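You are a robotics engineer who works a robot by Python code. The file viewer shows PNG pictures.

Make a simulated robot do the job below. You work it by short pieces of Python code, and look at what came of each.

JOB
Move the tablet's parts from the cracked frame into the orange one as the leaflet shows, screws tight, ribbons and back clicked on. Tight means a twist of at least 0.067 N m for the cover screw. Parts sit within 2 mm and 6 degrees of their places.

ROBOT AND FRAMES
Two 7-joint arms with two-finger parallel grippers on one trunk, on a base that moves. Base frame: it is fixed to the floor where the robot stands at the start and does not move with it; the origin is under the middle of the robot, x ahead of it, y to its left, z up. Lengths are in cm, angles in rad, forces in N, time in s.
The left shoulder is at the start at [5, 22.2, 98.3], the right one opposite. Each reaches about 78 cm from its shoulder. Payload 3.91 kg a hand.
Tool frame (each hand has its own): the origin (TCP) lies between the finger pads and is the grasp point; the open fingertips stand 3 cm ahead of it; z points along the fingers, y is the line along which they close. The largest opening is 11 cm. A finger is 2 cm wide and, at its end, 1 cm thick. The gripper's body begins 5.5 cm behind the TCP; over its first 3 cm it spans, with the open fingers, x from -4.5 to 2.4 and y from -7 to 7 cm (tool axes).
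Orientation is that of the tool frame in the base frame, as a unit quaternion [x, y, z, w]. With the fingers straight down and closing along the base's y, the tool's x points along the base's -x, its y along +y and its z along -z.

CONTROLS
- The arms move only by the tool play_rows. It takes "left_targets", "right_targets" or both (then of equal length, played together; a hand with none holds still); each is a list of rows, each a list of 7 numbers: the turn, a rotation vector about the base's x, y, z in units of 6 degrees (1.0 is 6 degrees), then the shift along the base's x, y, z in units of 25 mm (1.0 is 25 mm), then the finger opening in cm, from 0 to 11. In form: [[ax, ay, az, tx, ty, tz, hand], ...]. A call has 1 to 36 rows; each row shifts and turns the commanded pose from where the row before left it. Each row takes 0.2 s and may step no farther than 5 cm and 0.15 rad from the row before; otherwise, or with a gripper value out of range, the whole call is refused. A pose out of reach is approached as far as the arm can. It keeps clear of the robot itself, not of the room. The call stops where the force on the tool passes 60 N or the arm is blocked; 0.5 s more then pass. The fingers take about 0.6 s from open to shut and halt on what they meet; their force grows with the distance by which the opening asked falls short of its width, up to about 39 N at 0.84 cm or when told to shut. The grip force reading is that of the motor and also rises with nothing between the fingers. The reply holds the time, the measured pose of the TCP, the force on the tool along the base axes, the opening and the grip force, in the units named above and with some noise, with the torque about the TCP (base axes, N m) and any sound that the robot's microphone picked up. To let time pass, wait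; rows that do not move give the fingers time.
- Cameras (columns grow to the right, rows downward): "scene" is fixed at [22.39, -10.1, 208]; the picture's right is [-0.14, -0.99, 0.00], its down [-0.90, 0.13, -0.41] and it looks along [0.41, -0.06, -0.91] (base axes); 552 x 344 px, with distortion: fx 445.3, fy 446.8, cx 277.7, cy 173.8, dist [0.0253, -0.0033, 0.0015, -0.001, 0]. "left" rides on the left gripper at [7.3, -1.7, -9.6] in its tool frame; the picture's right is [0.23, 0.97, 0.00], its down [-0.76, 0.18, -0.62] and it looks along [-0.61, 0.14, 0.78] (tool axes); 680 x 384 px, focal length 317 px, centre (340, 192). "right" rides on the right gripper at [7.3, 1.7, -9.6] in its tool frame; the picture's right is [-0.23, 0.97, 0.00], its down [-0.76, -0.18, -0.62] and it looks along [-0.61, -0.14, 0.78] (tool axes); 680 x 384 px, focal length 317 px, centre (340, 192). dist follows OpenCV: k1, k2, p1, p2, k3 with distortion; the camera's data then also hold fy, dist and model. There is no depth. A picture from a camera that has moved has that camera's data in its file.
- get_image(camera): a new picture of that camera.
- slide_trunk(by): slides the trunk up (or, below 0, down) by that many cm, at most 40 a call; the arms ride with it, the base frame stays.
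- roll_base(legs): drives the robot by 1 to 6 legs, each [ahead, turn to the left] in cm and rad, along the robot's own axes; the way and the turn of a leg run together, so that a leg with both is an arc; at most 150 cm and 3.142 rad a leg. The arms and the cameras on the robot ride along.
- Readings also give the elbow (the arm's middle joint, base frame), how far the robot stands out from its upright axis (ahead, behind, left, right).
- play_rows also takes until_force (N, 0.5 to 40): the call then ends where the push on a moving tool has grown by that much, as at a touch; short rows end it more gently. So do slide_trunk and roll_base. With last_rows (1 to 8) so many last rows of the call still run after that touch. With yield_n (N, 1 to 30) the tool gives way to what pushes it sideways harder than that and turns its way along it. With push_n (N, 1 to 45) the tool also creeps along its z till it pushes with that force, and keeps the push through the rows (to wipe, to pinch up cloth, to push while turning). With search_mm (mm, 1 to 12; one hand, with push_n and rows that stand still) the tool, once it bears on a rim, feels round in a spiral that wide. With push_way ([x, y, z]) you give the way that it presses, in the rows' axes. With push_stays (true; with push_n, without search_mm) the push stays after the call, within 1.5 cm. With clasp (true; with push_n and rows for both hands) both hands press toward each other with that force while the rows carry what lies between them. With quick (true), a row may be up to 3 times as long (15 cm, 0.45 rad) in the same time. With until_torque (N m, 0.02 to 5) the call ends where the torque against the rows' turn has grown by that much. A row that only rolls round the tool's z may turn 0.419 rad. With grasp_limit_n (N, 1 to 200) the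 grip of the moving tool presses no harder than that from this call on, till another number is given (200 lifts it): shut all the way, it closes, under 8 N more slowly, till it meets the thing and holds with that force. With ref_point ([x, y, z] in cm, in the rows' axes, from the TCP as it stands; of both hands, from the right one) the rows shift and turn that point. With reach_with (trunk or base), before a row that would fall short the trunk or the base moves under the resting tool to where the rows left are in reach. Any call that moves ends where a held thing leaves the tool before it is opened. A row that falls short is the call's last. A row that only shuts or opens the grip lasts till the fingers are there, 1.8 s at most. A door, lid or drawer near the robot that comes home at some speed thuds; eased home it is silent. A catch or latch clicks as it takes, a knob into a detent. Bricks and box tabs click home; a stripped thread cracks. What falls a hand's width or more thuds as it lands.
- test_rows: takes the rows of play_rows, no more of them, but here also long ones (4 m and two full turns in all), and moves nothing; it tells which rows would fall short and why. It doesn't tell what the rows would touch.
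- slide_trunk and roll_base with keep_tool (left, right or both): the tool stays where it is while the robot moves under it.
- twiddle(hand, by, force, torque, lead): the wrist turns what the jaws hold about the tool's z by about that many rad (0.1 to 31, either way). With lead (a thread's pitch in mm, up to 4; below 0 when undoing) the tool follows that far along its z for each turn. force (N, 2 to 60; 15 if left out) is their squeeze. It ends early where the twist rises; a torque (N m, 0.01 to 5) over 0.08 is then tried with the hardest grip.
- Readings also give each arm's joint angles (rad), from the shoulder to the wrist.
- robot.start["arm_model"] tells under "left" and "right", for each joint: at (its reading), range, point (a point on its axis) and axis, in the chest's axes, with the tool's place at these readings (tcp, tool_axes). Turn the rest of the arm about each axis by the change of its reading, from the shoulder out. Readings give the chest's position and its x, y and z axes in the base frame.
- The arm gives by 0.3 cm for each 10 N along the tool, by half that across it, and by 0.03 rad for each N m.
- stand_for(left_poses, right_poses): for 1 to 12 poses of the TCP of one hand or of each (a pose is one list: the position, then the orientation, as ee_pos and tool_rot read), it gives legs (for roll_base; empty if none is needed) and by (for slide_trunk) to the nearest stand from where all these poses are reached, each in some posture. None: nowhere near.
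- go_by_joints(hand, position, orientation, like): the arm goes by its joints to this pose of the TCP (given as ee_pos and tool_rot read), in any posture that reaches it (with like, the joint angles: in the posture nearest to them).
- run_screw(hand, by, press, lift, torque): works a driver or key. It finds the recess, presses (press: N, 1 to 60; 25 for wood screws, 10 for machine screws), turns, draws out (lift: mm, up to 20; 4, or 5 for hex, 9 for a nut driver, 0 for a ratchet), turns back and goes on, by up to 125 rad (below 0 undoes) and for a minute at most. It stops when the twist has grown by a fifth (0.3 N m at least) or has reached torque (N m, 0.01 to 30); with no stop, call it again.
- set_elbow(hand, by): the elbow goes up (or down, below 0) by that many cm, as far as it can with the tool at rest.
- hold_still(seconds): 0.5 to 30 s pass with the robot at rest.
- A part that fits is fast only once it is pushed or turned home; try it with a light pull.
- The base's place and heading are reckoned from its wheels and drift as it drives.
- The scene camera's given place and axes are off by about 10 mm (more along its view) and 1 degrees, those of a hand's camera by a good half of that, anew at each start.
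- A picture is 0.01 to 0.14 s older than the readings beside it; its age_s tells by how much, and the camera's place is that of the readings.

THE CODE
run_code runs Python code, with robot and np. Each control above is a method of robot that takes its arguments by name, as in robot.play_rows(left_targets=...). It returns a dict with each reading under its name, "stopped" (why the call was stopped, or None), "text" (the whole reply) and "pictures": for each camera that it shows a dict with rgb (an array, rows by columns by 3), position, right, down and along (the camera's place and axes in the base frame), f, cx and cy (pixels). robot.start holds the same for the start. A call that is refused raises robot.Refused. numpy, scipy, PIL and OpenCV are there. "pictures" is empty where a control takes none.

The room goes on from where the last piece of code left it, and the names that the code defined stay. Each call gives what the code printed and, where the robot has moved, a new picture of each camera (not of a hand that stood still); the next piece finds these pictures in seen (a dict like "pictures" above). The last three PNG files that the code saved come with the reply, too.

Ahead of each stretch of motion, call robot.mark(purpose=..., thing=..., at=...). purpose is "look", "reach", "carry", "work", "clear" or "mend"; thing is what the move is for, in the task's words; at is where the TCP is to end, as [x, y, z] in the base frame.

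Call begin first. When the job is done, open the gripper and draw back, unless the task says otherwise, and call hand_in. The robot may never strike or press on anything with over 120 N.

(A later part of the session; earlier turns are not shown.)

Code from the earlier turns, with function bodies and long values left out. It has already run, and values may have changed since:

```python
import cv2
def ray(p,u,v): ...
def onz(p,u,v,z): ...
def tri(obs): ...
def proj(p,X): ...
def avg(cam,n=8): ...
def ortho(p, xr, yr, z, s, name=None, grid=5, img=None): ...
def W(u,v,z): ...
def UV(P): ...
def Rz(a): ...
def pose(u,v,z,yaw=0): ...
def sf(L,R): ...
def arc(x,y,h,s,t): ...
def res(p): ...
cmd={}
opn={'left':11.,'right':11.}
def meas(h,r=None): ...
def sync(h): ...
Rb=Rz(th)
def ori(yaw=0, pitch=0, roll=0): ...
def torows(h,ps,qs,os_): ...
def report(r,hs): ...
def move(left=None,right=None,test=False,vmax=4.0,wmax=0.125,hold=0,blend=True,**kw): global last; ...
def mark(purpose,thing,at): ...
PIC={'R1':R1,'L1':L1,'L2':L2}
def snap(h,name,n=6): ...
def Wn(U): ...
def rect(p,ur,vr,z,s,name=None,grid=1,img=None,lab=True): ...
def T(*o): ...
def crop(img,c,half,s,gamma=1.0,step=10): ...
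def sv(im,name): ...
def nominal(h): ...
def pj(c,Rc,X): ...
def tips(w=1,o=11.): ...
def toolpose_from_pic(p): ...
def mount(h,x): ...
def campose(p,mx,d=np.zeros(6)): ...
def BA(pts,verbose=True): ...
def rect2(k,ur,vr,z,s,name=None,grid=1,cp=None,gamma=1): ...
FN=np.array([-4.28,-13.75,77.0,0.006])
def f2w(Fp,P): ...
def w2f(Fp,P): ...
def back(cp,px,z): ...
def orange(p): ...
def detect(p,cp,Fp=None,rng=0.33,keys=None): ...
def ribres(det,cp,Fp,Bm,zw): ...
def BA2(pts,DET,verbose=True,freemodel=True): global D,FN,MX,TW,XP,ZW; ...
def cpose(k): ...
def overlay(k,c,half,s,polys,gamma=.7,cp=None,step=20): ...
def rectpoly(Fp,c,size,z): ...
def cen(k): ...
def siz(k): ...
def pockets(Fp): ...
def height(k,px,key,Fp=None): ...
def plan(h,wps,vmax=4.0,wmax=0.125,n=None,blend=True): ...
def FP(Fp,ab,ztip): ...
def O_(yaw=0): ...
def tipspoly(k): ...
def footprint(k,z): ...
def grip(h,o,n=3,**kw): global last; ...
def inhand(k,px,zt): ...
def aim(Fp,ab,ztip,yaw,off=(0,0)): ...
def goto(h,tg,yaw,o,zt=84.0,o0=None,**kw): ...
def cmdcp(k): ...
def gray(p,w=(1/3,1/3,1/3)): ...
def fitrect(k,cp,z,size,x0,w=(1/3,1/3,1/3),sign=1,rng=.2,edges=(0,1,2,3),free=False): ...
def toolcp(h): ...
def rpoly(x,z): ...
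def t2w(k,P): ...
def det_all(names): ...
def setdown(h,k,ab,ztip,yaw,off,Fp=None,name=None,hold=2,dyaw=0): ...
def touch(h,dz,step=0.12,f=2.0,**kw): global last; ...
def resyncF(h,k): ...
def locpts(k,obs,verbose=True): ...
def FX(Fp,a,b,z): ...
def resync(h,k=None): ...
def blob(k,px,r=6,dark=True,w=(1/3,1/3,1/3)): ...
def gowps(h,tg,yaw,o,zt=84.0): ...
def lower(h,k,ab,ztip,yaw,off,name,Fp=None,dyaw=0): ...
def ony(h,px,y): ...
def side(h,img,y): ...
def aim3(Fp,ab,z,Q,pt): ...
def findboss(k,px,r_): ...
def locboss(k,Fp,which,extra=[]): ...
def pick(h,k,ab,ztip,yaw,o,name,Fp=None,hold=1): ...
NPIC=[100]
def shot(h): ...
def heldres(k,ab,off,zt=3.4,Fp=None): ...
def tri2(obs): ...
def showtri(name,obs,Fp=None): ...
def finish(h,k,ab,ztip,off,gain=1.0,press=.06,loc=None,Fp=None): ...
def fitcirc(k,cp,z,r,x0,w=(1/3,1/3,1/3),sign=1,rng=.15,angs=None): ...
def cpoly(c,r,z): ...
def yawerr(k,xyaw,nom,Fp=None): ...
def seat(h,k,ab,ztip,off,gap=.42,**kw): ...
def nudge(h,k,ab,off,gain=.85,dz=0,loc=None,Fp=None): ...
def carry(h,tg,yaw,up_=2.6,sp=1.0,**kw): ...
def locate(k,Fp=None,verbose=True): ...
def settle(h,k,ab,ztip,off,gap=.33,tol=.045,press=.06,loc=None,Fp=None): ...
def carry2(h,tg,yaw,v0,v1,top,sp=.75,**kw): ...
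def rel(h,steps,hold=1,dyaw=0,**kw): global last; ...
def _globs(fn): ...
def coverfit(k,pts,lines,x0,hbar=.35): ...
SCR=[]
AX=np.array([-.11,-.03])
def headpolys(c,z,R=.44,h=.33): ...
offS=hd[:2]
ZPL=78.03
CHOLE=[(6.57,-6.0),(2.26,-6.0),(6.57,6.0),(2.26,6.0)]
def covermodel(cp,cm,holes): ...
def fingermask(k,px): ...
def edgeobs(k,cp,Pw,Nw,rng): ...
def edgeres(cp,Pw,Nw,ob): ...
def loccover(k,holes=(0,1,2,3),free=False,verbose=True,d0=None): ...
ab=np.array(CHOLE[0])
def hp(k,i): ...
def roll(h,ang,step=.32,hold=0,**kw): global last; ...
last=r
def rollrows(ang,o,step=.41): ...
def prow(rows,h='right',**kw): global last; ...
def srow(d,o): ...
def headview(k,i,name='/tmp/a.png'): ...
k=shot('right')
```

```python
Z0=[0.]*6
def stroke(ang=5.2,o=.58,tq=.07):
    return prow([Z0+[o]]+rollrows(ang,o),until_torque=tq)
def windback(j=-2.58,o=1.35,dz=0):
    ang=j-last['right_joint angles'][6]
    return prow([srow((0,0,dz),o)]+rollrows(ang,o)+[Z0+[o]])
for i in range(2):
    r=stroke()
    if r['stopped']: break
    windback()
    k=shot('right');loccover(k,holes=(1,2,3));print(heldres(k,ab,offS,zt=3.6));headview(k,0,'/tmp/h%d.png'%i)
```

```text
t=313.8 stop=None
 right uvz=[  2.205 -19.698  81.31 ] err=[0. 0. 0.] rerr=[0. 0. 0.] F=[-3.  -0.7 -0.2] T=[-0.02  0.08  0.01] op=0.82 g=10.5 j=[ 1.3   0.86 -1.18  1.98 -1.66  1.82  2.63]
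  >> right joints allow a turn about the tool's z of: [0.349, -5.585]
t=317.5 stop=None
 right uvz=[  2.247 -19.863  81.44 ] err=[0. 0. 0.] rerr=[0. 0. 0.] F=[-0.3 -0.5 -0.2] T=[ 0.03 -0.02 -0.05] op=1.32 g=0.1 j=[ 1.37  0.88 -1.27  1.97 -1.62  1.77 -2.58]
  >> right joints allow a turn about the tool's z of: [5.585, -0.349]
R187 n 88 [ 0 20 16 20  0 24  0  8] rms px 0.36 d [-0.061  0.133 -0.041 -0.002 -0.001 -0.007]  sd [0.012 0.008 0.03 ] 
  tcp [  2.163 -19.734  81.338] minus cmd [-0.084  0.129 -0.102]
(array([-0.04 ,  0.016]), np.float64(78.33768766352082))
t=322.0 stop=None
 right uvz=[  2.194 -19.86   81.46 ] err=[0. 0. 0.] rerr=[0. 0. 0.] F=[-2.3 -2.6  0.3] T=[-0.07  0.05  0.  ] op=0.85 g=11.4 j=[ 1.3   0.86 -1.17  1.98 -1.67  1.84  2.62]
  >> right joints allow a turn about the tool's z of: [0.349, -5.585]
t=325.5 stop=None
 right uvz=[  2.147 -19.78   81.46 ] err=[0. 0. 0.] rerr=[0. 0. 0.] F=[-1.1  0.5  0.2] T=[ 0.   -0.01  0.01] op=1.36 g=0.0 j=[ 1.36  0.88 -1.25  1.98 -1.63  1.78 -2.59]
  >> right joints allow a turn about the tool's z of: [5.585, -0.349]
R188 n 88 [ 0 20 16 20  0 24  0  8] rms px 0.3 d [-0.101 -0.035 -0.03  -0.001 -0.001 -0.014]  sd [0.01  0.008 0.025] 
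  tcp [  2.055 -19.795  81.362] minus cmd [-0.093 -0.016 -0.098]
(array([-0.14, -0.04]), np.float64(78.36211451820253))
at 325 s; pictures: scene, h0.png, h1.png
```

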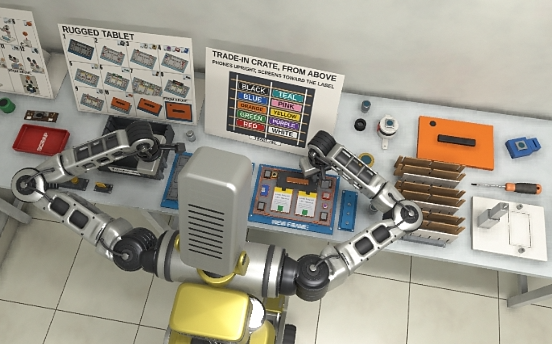

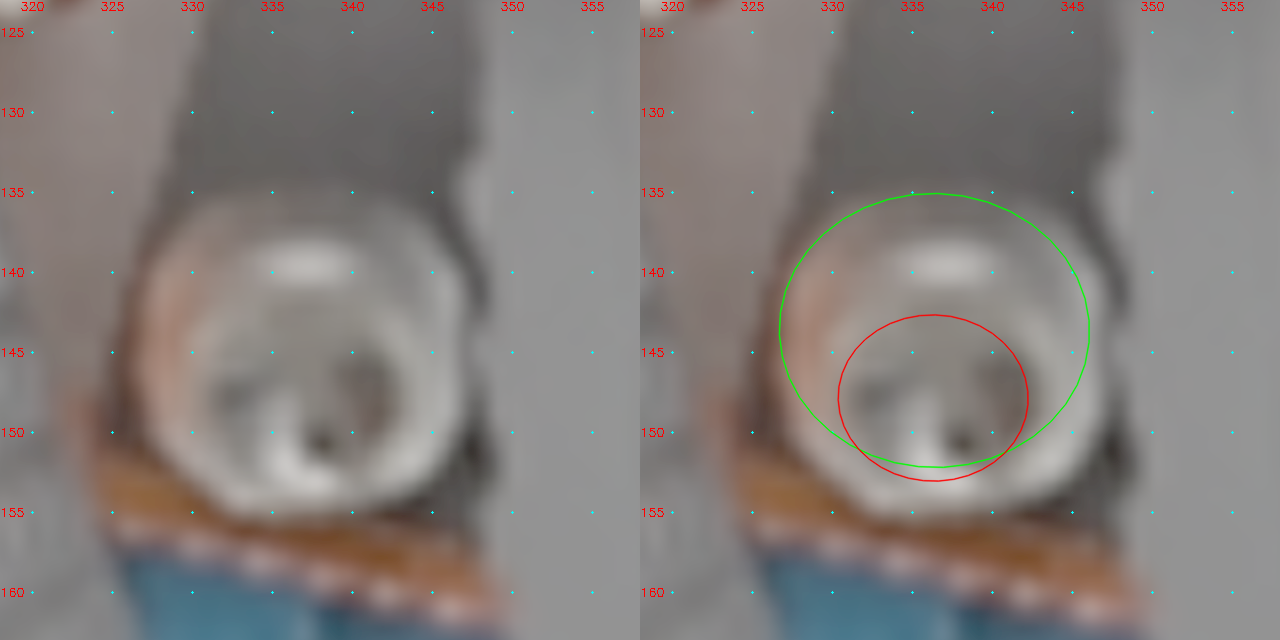

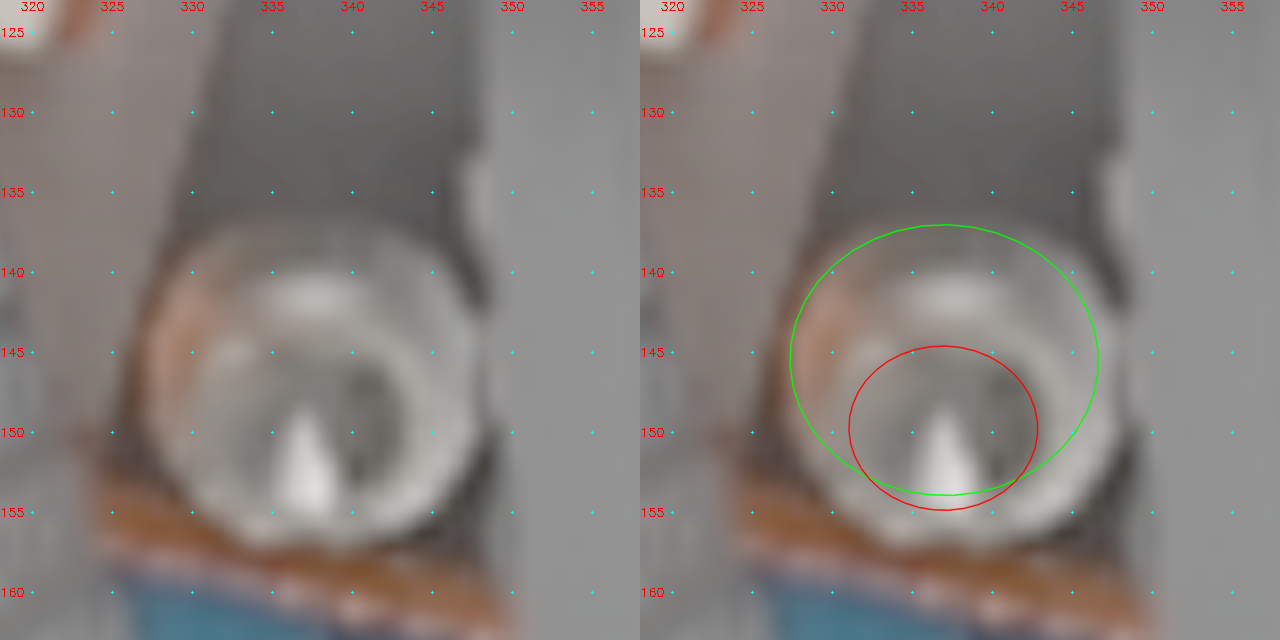

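```python
for i in range(3):
    r=stroke()
    if r['stopped']: break
    windback()
    k=shot('right');loccover(k,holes=(1,2,3));print(heldres(k,ab,offS,zt=3.6));headview(k,0,'/tmp/h%d.png'%i)
```

```text
t=326.8 stop=stopped in row 3 (right hand): the torque grew by the amount asked; the commanded pose is now the measured one
 right uvz=[  2.132 -19.764  81.45 ] err=[0. 0. 0.] rerr=[0. 0. 0.] F=[ 0.4 -0.7  0.2] T=[ 0.04 -0.01 -0.01] op=0.81 g=27.6 j=[ 1.37  0.88 -1.26  1.97 -1.62  1.77 -2.39]
  >> right joints allow a turn about the tool's z of: [5.411, -0.524]
  >> stopped in row 3 (right hand): the torque grew by the amount asked; the commanded pose is now the measured one
at 327 s; pictures: scene, right
```

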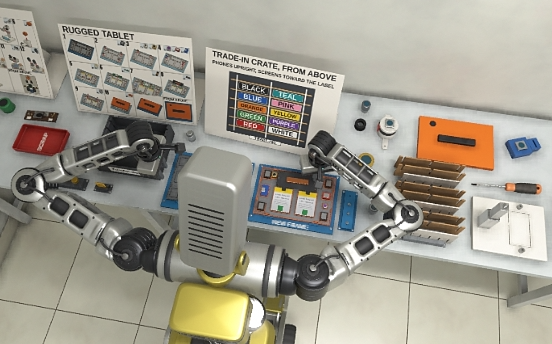

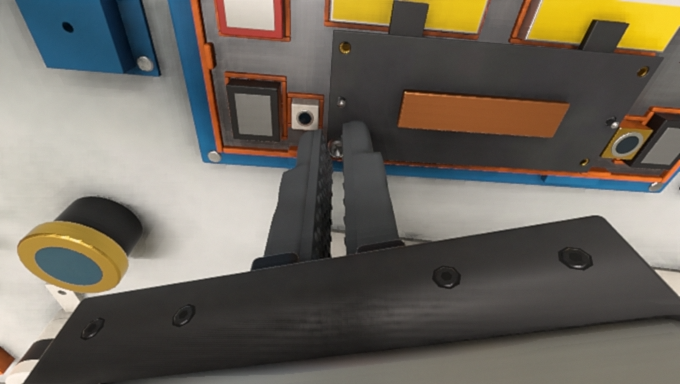

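```python
j0=last['right_joint angles'][6]
r=prow(rollrows(1.2,.58,step=.05),until_torque=.09)
print(r['right_joint angles'][6]-j0);print(r['text'])
k=shot('right');loccover(k,holes=(1,2,3));print(heldres(k,ab,offS,zt=3.6));headview(k,0)
```

```text
t=335.3 stop=None
 right uvz=[  2.176 -19.739  81.45 ] err=[0. 0. 0.] rerr=[0. 0. 0.] F=[ 0.1 -0.7  3.2] T=[-0.01  0.03  0.09] op=0.81 g=27.6 j=[ 1.34  0.89 -1.23  1.98 -1.63  1.77 -1.21]
  >> right joints allow a turn about the tool's z of: [4.189, -1.745]
1.1800000000000002
clock: 335.3
left_ee_pos: [80.0, 18.01, 90.12]
left_tool_rot: [-0.59, 0.808, 0.002, 0.0]
left_wrist_force: [0.1, 1.0, -0.1]
left_torque: [0.02, -0.02, 0.0]
left_opening: 2.52
left_grasp_force: 0.1
left_joint angles: [2.136, 1.215, -1.777, 2.272, -1.21, 1.696, -0.517]
left_elbow: [72.3, 45.34, 104.8]
right_ee_pos: [75.09, -28.47, 81.45]
right_tool_rot: [0.557, 0.831, 0.005, -0.007]
right_wrist_force: [-0.1, -0.7, 3.2]
right_torque: [0.0, 0.03, 0.09]
right_opening: 0.81
right_grasp_force: 27.6
right_joint angles: [1.337, 0.888, -1.227, 1.976, -1.627, 1.77, -1.206]
right_elbow: [53.25, -46.47, 94.53]
right joints allow a turn about the tool's z of: [4.189, -1.745]
trunk travel left (down, up): [-22.8, 25.5]
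robot x, y, heading: [43.38, 2.9, -0.305]
stands out: [46.2, 29.3, 55.8, 50.9]
chest position: [42.71, 2.95, 98.66]
chest axes: [[0.9539, -0.3002, 0.0002], [0.3002, 0.9539, -0.0001], [-0.0001, 0.0001, 1.0]]
R189 n 39 [ 0 20  0  0  0 11  8] rms px 0.34 d [-0.003  0.073 -0.061  0.001 -0.    -0.01 ]  sd [0.009 0.016 0.035] 
  tcp [  2.153 -19.677  81.309] minus cmd [-0.023  0.062 -0.141]
(array([-0.077,  0.034]), np.float64(78.30867713036518))
at 335 s; pictures: scene, right, a.png
```

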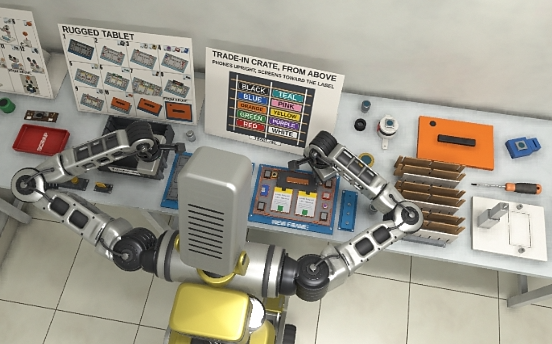

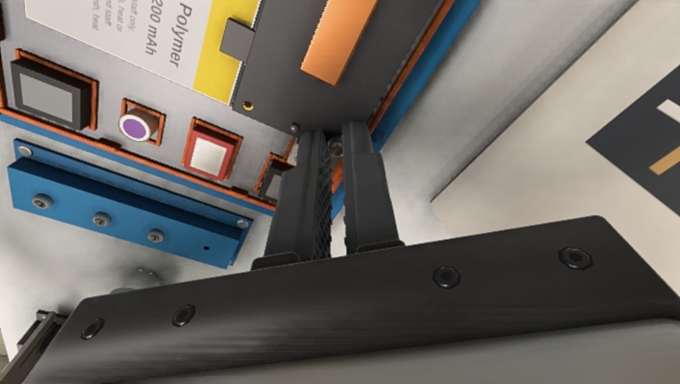

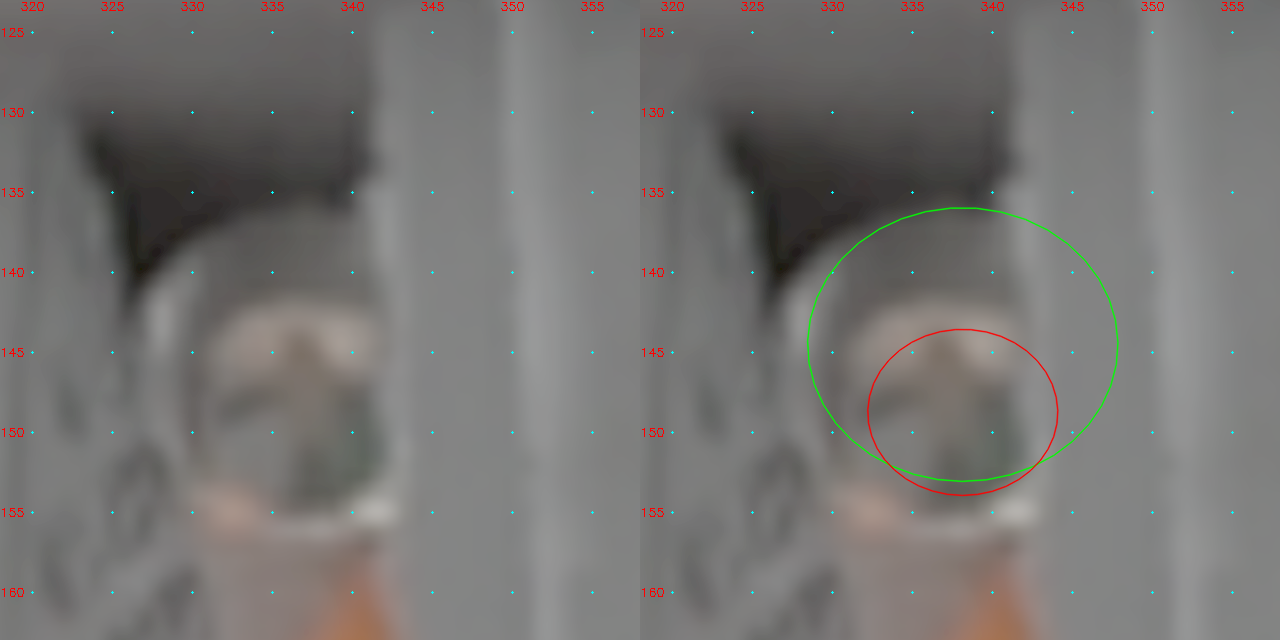

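```python
g_=robot.get_image(camera='right');print({a:b for a,b in g_.items() if a!='pictures'})
r=robot.hold_still(seconds=.5);print([ln for ln in r['text'].split('\n') if 'right' in ln and ('force' in ln or 'torque' in ln)])
```

```text
{'stopped': None, 'text': 'taken', 'taken': ''}
['right_wrist_force: [-0.1, -0.7, 3.3]', 'right_mean force: [-0.11, 0.08, 2.43]', 'right_torque: [-0.01, 0.01, 0.05]', 'right_grasp_force: 28.0']
at 336 s; pictures: scene
```

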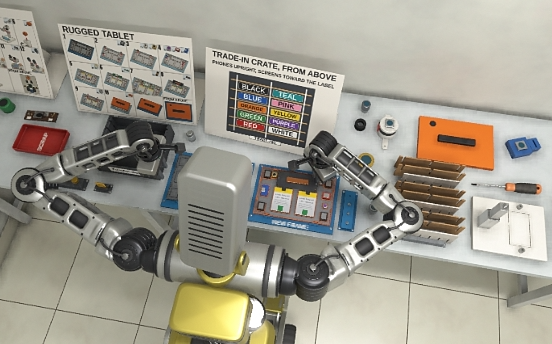

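```python
r=prow([srow((0,0,.05),0.),srow((0,0,.04),0.),Z0+[0.],Z0+[0.]])
print([ln for ln in r['text'].split('\n') if 'right' in ln and ('force' in ln or 'torque' in ln)])
j0=last['right_joint angles'][6]
r=prow(rollrows(.6,0.,step=.05),until_torque=.05)
print(r['right_joint angles'][6]-j0)
```

```text
t=336.8 stop=None
 right uvz=[  2.176 -19.739  81.44 ] err=[0. 0. 0.] rerr=[0. 0. 0.] F=[-0.3  2.9 -0.1] T=[ 0.07 -0.02  0.03] op=0.79 g=27.9 j=[ 1.34  0.89 -1.23  1.98 -1.62  1.77 -1.21]
  >> right joints allow a turn about the tool's z of: [4.189, -1.745]
['right_wrist_force: [0.6, 2.9, -0.1]', 'right_mean force: [0.62, 2.8, 0.41]', 'right_torque: [0.06, -0.04, 0.03]', 'right_grasp_force: 27.9']
t=337.6 stop=stopped in row 2 (right hand): the torque grew by the amount asked; the commanded pose is now the measured one
 right uvz=[  2.179 -19.749  81.45 ] err=[0. 0. 0.] rerr=[0. 0. 0.] F=[-0.3  0.1 -0.9] T=[-0.02 -0.05 -0.04] op=0.79 g=27.7 j=[ 1.34  0.89 -1.23  1.98 -1.63  1.77 -1.18]
  >> right joints allow a turn about the tool's z of: [4.189, -1.745]
  >> stopped in row 2 (right hand): the torque grew by the amount asked; the commanded pose is now the measured one
0.028000000000000025
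at 338 s; pictures: scene
```

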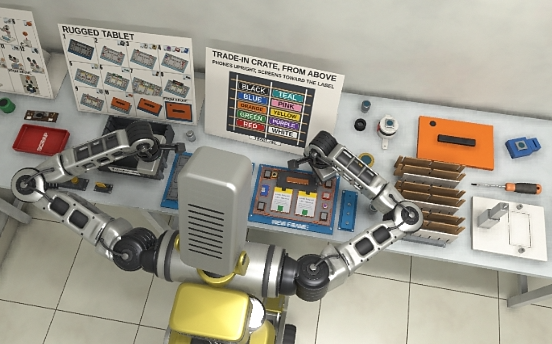

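```python
def hq(h='right',n_=24):
    NPIC[0]+=1;k=h[0].upper()+str(NPIC[0]);snap(h,k,n=n_);return k
def zoomhead(k,c=(337,148),half=12,s=24):
    im=crop(PIC[k]['rgb'],c,(half,half),s,1.0,step=100).astype(float);lo,hi=np.percentile(im,(1,99));return np.clip((im-lo)/(hi-lo)*255,0,255).astype(np.uint8)
ka=hq()
j0=last['right_joint angles'][6]
r=prow(rollrows(.8,0.,step=.1),until_torque=.10)
print(r['right_joint angles'][6]-j0)
kb=hq()
sv(np.hstack([zoomhead(q_) for q_ in(ka,kb)]),'/tmp/a.png')
```

```text
t=340.8 stop=None
 right uvz=[  2.189 -19.746  81.45 ] err=[0. 0. 0.] rerr=[0. 0. 0.] F=[ 1.7  0.5 -0.2] T=[ 0.   -0.11  0.06] op=0.79 g=27.3 j=[ 1.32  0.89 -1.2   1.98 -1.64  1.78 -0.38]
  >> right joints allow a turn about the tool's z of: [3.316, -2.618]
0.7959999999999999
at 341 s; pictures: scene, right, a.png
```

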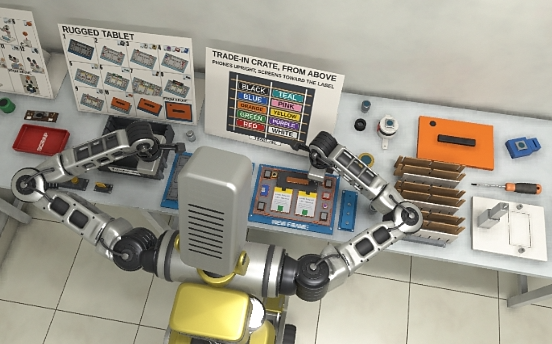

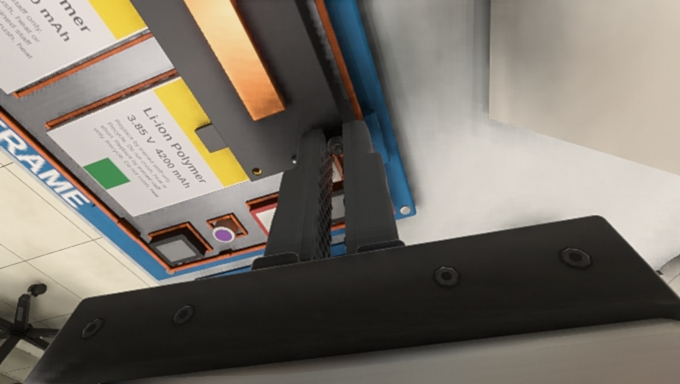

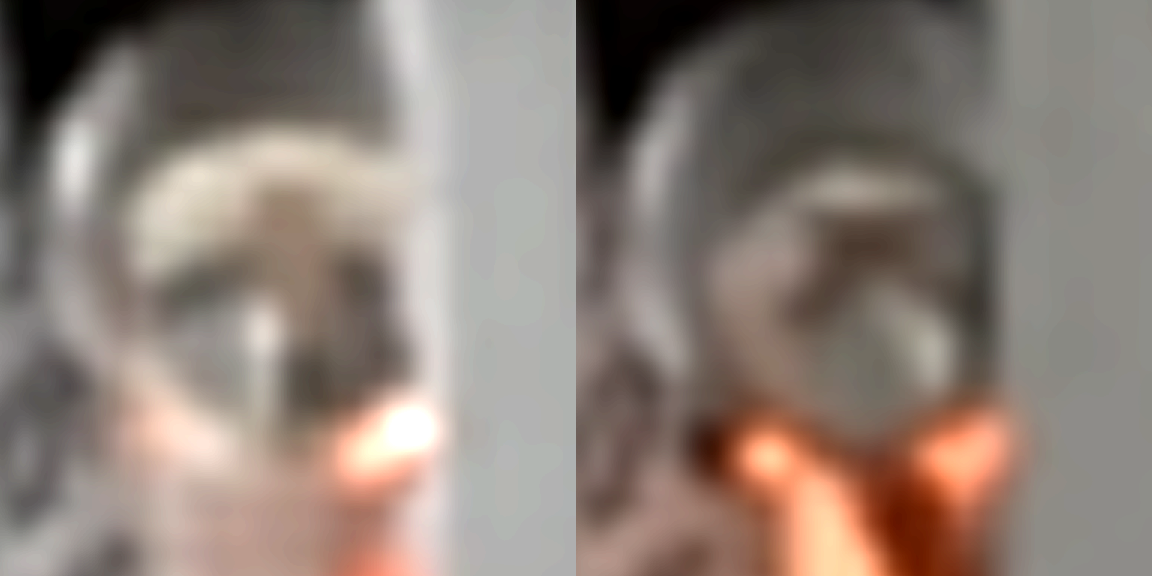

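```python
def twist(n_=8,h='right'):
    global last
    T_=[];F_=[];G_=[]
    for i in range(n_):
        r=robot.hold_still(seconds=.5);last=r;T_.append(r[h+'_torque']);F_.append(r[h+'_mean force']);G_.append(r[h+'_grasp_force'])
    T_=np.array(T_);print('Tz',T_[:,2],'mean',Rb.inv().apply(T_.mean(0)).round(3),'F',Rb.inv().apply(np.mean(F_,0)).round(2),'grip',np.mean(G_).round(1),'t',r['clock']);return T_[:,2].mean()
twist(8)
```

```text
Tz [ 0.02  0.03  0.04  0.03  0.   -0.01  0.02  0.04] mean [ 0.    -0.038  0.021] F [0.29 0.23 0.04] grip 26.5 t 344.8
at 345 s; pictures: scene
```

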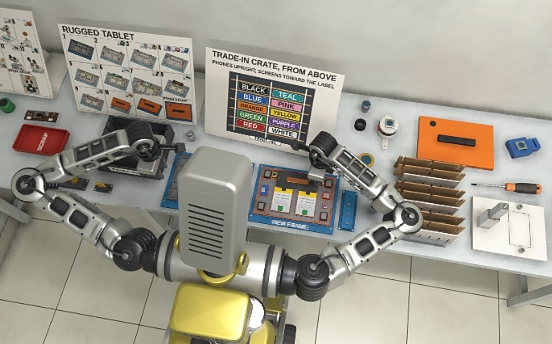

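```python
windback(j=-2.59)
k=hq();loccover(k,holes=(1,2,3));print(heldres(k,ab,offS,zt=3.6))
def headpx(k,i=0): return pj(*cpose(k),FX(FN,*CHOLE[i],ZPL+.3))[0]
def zoomat(k,c,half=13,s=20):
    Mx=np.array([[s,0,(half-c[0])*s],[0,s,(half-c[1])*s]],float)
    im=cv2.warpAffine(PIC[k]['rgb'],Mx,(2*half*s,2*half*s),flags=cv2.INTER_CUBIC).astype(float);lo,hi=np.percentile(im,(1,99.5));im=np.clip((im-lo)/(hi-lo)*255,0,255).astype(np.uint8)
    for y in range(0,2*half*s,2*s): im[y,:12]=(0,255,0);im[y,-12:]=(0,255,0)
    return im
sv(np.vstack([np.hstack([zoomat(q_,headpx(q_)) for q_ in('R184','R186','R187')]),np.hstack([zoomat(q_,headpx(q_)) for q_ in('R188',k,k)])]),'/tmp/a.png')
```

```text
t=346.9 stop=None
 right uvz=[  2.138 -19.783  81.44 ] err=[0. 0. 0.] rerr=[0. 0. 0.] F=[-0.4 -0.3 -0.6] T=[-0.01  0.01 -0.03] op=1.36 g=0.1 j=[ 1.35  0.88 -1.25  1.97 -1.63  1.78 -2.58]
  >> right joints allow a turn about the tool's z of: [5.585, -0.349]
R192 n 88 [ 0 20 16 20  0 24  0  8] rms px 0.36 d [-0.119 -0.037 -0.051 -0.002 -0.001 -0.024]  sd [0.011 0.009 0.027] 
  tcp [  2.039 -19.812  81.366] minus cmd [-0.099 -0.029 -0.074]
(array([-0.16 , -0.047]), np.float64(78.36630711164804))
at 347 s; pictures: scene, right, a.png
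```

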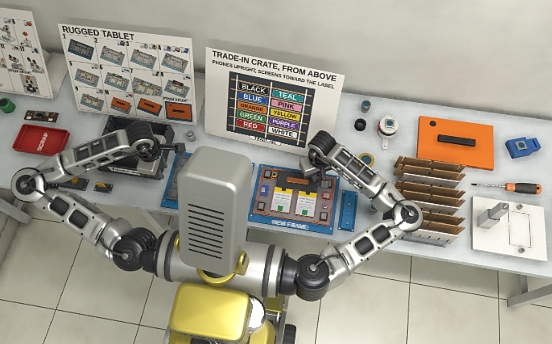

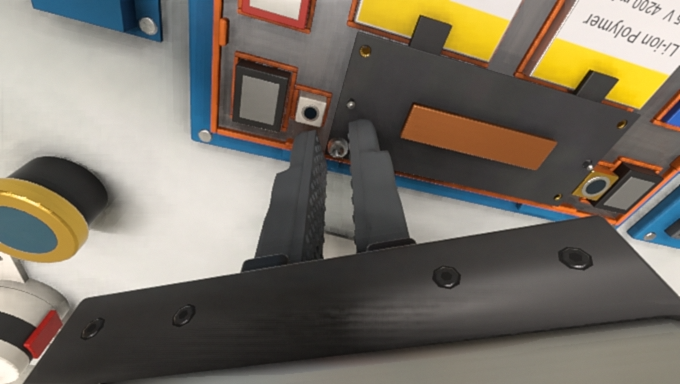

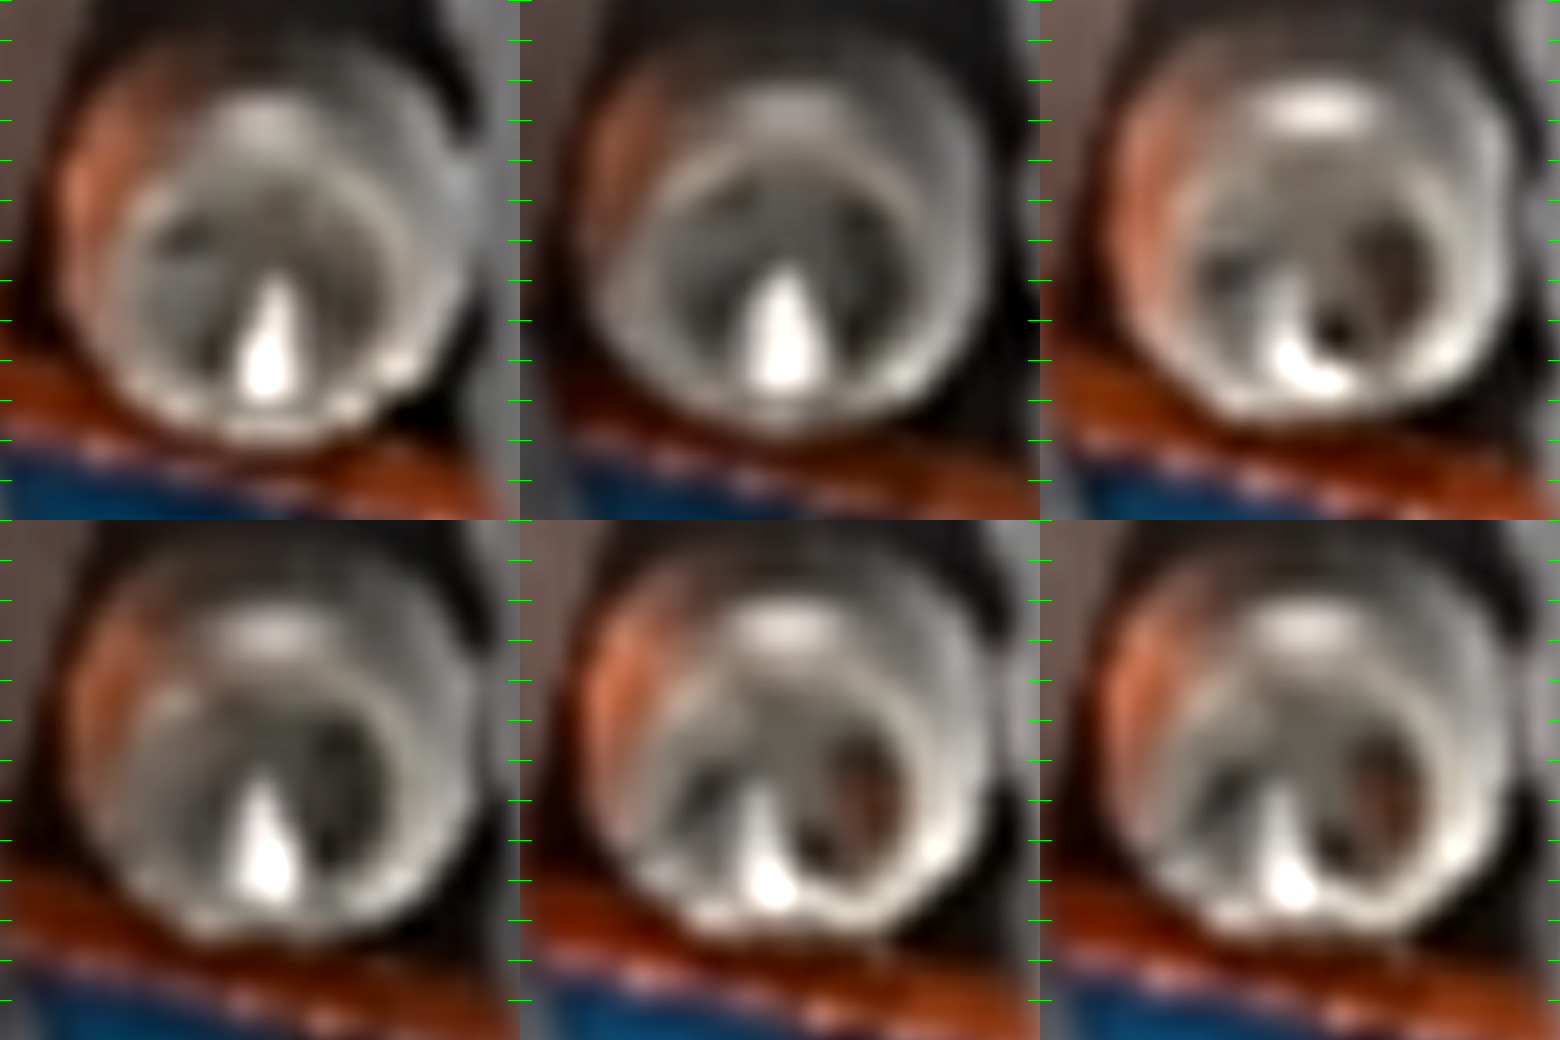

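```python
for q_ in('R184','R186','R187','R188','R192'):
    t_,R_=toolpose_from_pic(PIC[q_]);x_=R_.apply([1,0,0]);t2,R2=tipspoly(q_);x2=R2.apply([1,0,0])
    print(q_,np.arctan2(x_[1],x_[0]).round(4),np.arctan2(x2[1],x2[0]).round(4))
sv(np.vstack([overlay(q_,(430,115),(250,110),3,pockets(FN),step=50) for q_ in('R184','R192')]),'/tmp/a.png')
sv(np.vstack([crop(PIC[q_]['rgb'],(595,165),(50,50),8,.6) for q_ in('R184','R192')]).transpose(0,1,2),'/tmp/b.png')
```

```text
R184 -2.6387 -2.6423
R186 -2.6353 -2.6406
R187 -2.6284 -2.6359
R188 -2.6244 -2.6388
R192 -2.6289 -2.6533
at 347 s; pictures: a.png, b.png
```

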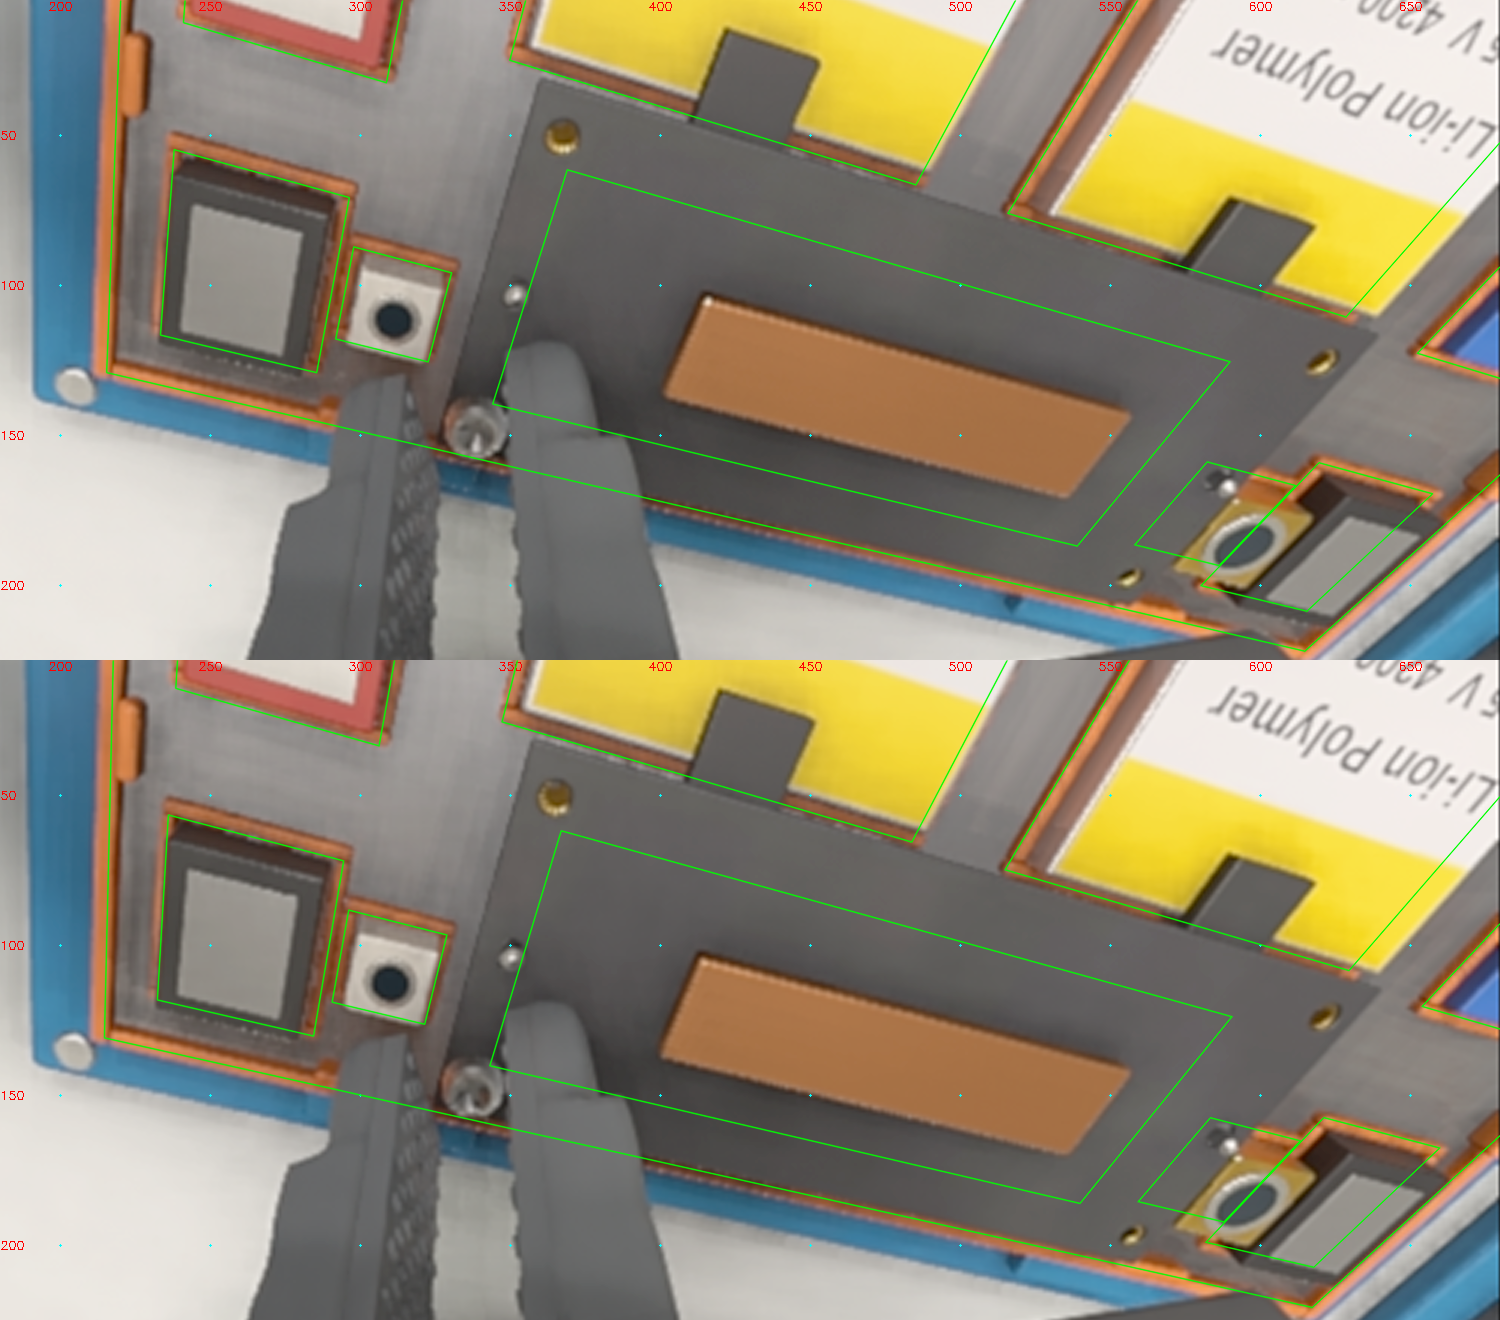

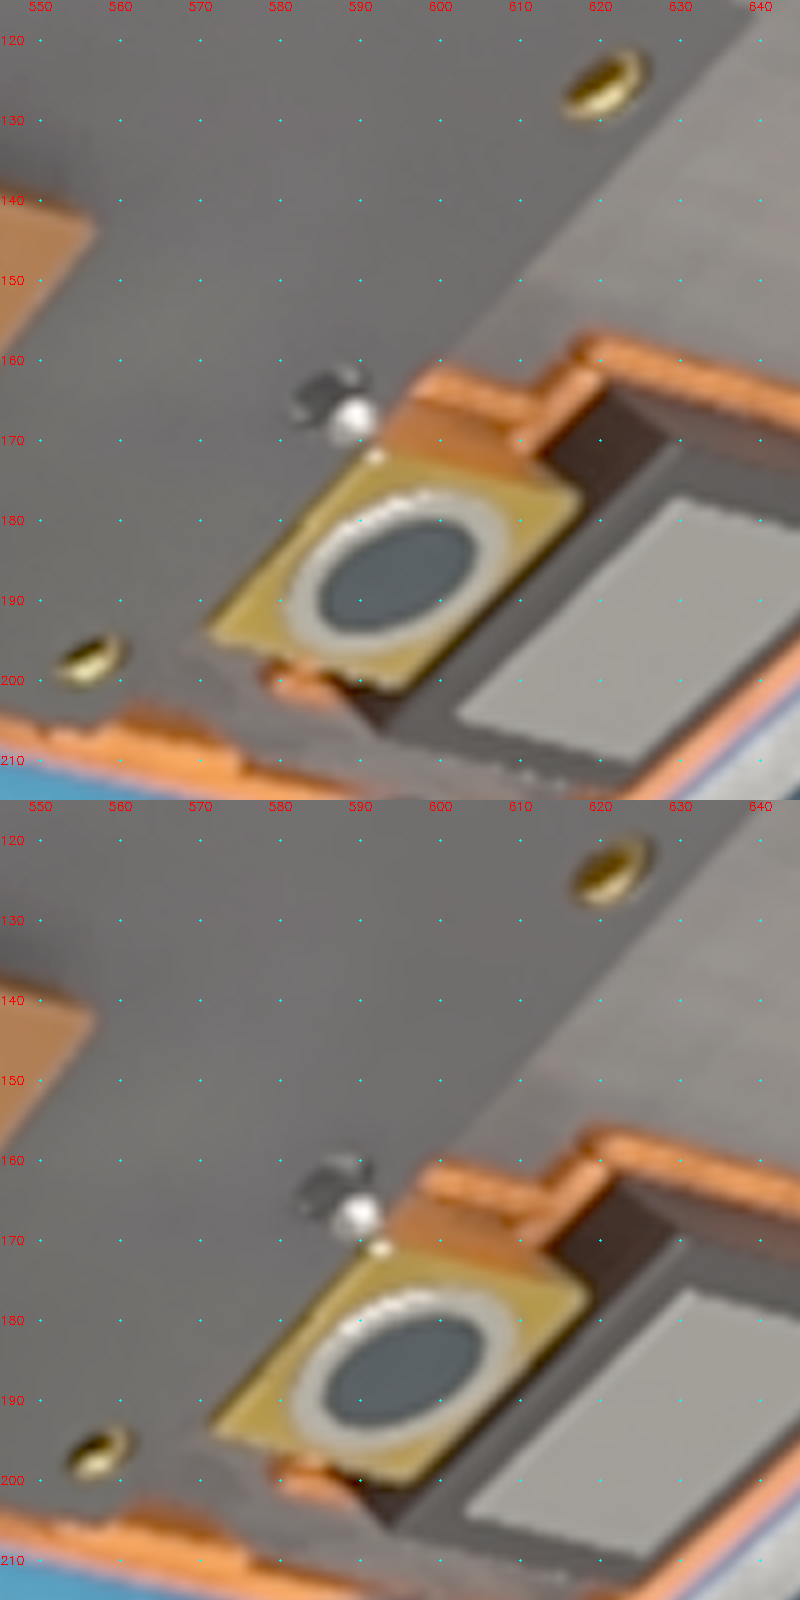

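```python
r=prow([srow((.04,.01,0),1.35),srow((.02,.01,0),1.35),Z0+[0.],Z0+[0.]],grasp_limit_n=200)
ka=hq()
j0=last['right_joint angles'][6]
r=prow(rollrows(1.5,0.,step=.125),until_torque=.10)
print(r['right_joint angles'][6]-j0)
kb=hq()
sv(np.hstack([zoomhead(q_) for q_ in(ka,kb)]),'/tmp/a.png')
```

```text
t=347.9 stop=None
 right uvz=[  2.317 -19.621  81.34 ] err=[0. 0. 0.] rerr=[0. 0. 0.] F=[-0.   1.  -0.3] T=[-0.01 -0.06  0.  ] op=0.78 g=39.2 j=[ 1.35  0.88 -1.25  1.97 -1.63  1.78 -2.58]
  >> right joints allow a turn about the tool's z of: [5.585, -0.349]
t=349.6 stop=stopped in row 5 (right hand): the torque grew by the amount asked; the commanded pose is now the measured one
 right uvz=[  2.336 -19.646  81.34 ] err=[0. 0. 0.] rerr=[0. 0. 0.] F=[-0.2  0.5 -0.3] T=[-0.04 -0.01 -0.03] op=0.77 g=38.9 j=[ 1.34  0.88 -1.24  1.97 -1.63  1.78 -2.22]
  >> right joints allow a turn about the tool's z of: [5.236, -0.698]
  >> stopped in row 5 (right hand): the torque grew by the amount asked; the commanded pose is now the measured one
0.3660000000000001
at 350 s; pictures: scene, right, a.png
```

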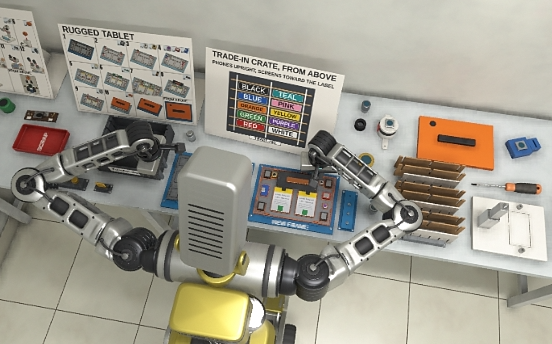

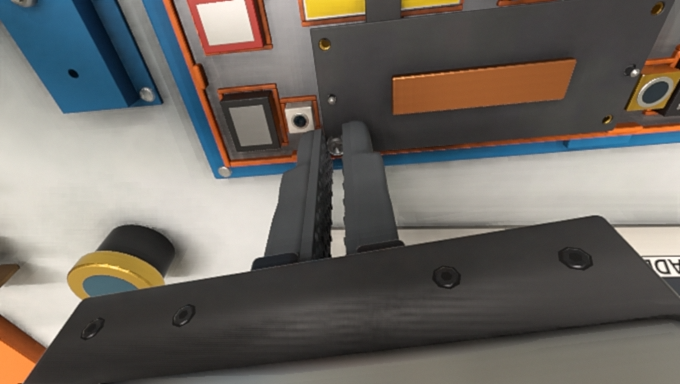

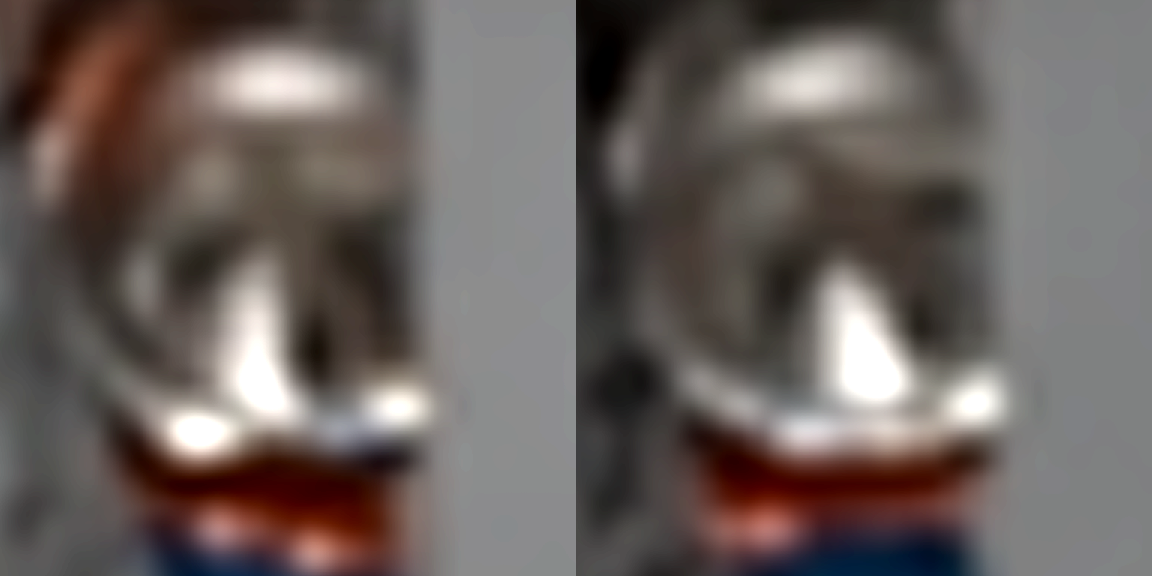

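```python
YS=.3
def togo_screw(i,name,prev):
    S_=SCR[i];tg=W(S_[0],S_[1]+.03,81.45)-O_(YS).apply([*AX,0])
    mark('clear',prev,cmd['right'][0]+[0,0,1.3])
    grip('right',1.7,n=1)
    mark('reach',name,tg-[0,0,1.1])
    p0=cmd['right'][0];d=tg-p0;d[2]=0;e=d/np.linalg.norm(d)
    b=p0+e*2;b[2]=83.3;c=tg-e*1.5;c[2]=82.8
    move(right=[(p0+[0,0,1.0],None,None,1.1),(b,None,None,2.2),(c,O_(YS),None,3.8),(tg,None,None,1.3)],hold=1)
def headfit(k,zt0):
    """centre of the head (mid height) in the tool frame from its outline against the blue strip"""
    cp=toolcp('right');im=PIC[k]['rgb'].astype(float);Gc=(im[...,0]+1)/(im[...,2]+im[...,0]+2)
    c0=pj(*cp,np.array([[AX[0],AX[1],zt0]]))[0];yy,xx=np.mgrid[:384,:680]
    for it in range(3):
        w_=(np.hypot(xx-c0[0],yy-c0[1])<12.5)&(cv2.GaussianBlur(Gc,(0,0),.7)>.40)
        nlab,lab=cv2.connectedComponents(w_.astype(np.uint8));j=lab[int(round(c0[1])),int(round(c0[0]))];w_=lab==j
        c0=np.array([xx[w_].mean(),yy[w_].mean()])
    P_=back(cp,c0,zt0)[0];print(k,'head px',c0.round(2),'area',w_.sum(),'tool',P_.round(3));return P_[:2]
for q_,z_ in(('R174',81.41),('R175',80.47)): headfit(q_,z_-77.33)
togo_screw(2,'cover screw 2','cover screw 1')
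k=shot('right');zT=UV(meas('right')[0])[2]-.08
hc=headfit(k,zT-77.33)
def headov(k,hc,zT):
    cp=toolcp('right');return overlay(k,(338,138),(20,22),14,[(cpoly(hc,.47,zT-77.13),(0,255,0)),(cpoly(hc,.27,zT-77.5),(255,0,0))],gamma=.7,cp=cp,step=5)
sv(headov(k,hc,zT),'/tmp/a.png')
```

```text
R174 head px [336.1  132.95] area 272 tool [ 0.013 -0.025  4.08 ]
R175 head px [334.68 146.96] area 235 tool [-0.182 -0.139  3.14 ]
t=350.1 stop=None
 right uvz=[  2.336 -19.646  81.33 ] err=[ 0.    0.   -0.01] rerr=[0. 0. 0.] F=[-0.7 -0.1 -0.1] T=[0.   0.   0.01] op=1.68 g=0.0 j=[ 1.34  0.88 -1.24  1.97 -1.63  1.78 -2.22]
  >> right joints allow a turn about the tool's z of: [5.236, -0.698]
t=352.1 stop=None
 right uvz=[ -4.909 -30.85   81.41 ] err=[-0.112 -0.162 -0.04 ] rerr=[ 0.     0.    -0.003] F=[ 0.  -0.4 -0.5] T=[ 0.02  0.02 -0.01] op=1.68 g=0.0 j=[ 1.25  1.38 -1.16  2.22 -1.56  1.68 -2.6 ]
  >> right joints allow a turn about the tool's z of: [5.585, -0.349]
R195 head px [337.96 137.92] area 253 tool [-0.227  0.009  4.   ]
at 352 s; pictures: scene, right, a.png
```

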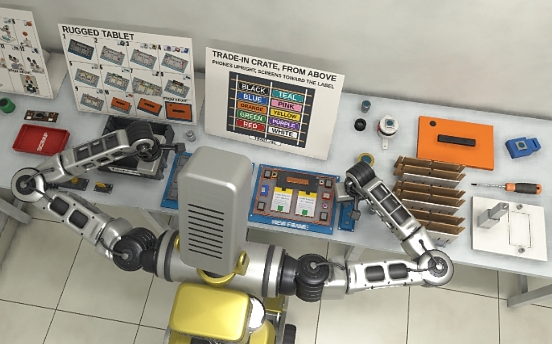

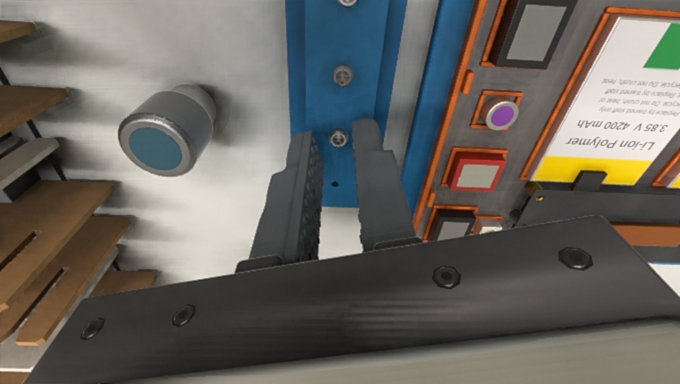

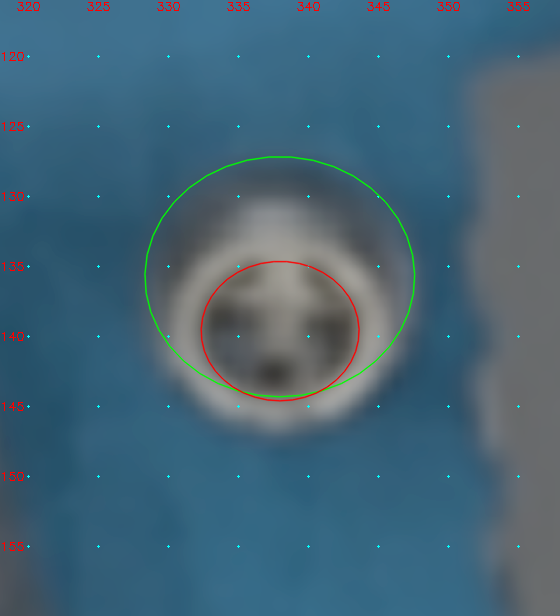

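```python
print('elbow',UV(last['right_elbow']))
def pinch(hc,g=.6):
    d=Rb.inv().apply(cmd['right'][1].apply([*(hc-AX),0]))*g;dz=UV(meas('right')[0])[2]-80.36
    rel('right',[(d[0]*a,d[1]*a,-dz*b) for a,b in((.5,.2),(.5,.28),(0,.24),(0,.17),(0,.11))],hold=1)
    k=shot('right');zT=UV(meas('right')[0])[2]-.08;h2=headfit(k,zT-77.33);return k,h2,zT
k,hc,zT=pinch(hc)
sv(headov(k,hc,zT),'/tmp/a.png')
if np.abs(hc-AX).max()<.1: grip('right',.35,n=1);k2=shot('right');sv(zoomat(k2,(337,147)),'/tmp/b.png')
```

```text
elbow [-25.608 -50.856  96.81 ]
t=353.4 stop=None
 right uvz=[ -4.757 -30.865  80.44 ] err=[-0.021 -0.219  0.04 ] rerr=[ 0.     0.    -0.003] F=[ 0.5 -0.   0. ] T=[-0.02  0.02 -0.01] op=1.68 g=0.0 j=[ 1.23  1.38 -1.17  2.22 -1.59  1.66 -2.6 ]
  >> right joints allow a turn about the tool's z of: [5.585, -0.349]
R196 head px [336.84 146.64] area 245 tool [-0.126 -0.022  3.03 ]
t=354.4 stop=None
 right uvz=[ -4.77  -30.858  80.43 ] err=[-0.033 -0.213  0.03 ] rerr=[ 0.001 -0.002  0.007] F=[-0.1 -0.8  0. ] T=[ 0.01 -0.02 -0.04] op=0.81 g=19.7 j=[ 1.23  1.38 -1.17  2.22 -1.59  1.66 -2.61]
  >> right joints allow a turn about the tool's z of: [5.585, -0.349]
at 354 s; pictures: scene, right, a.png, b.png
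```

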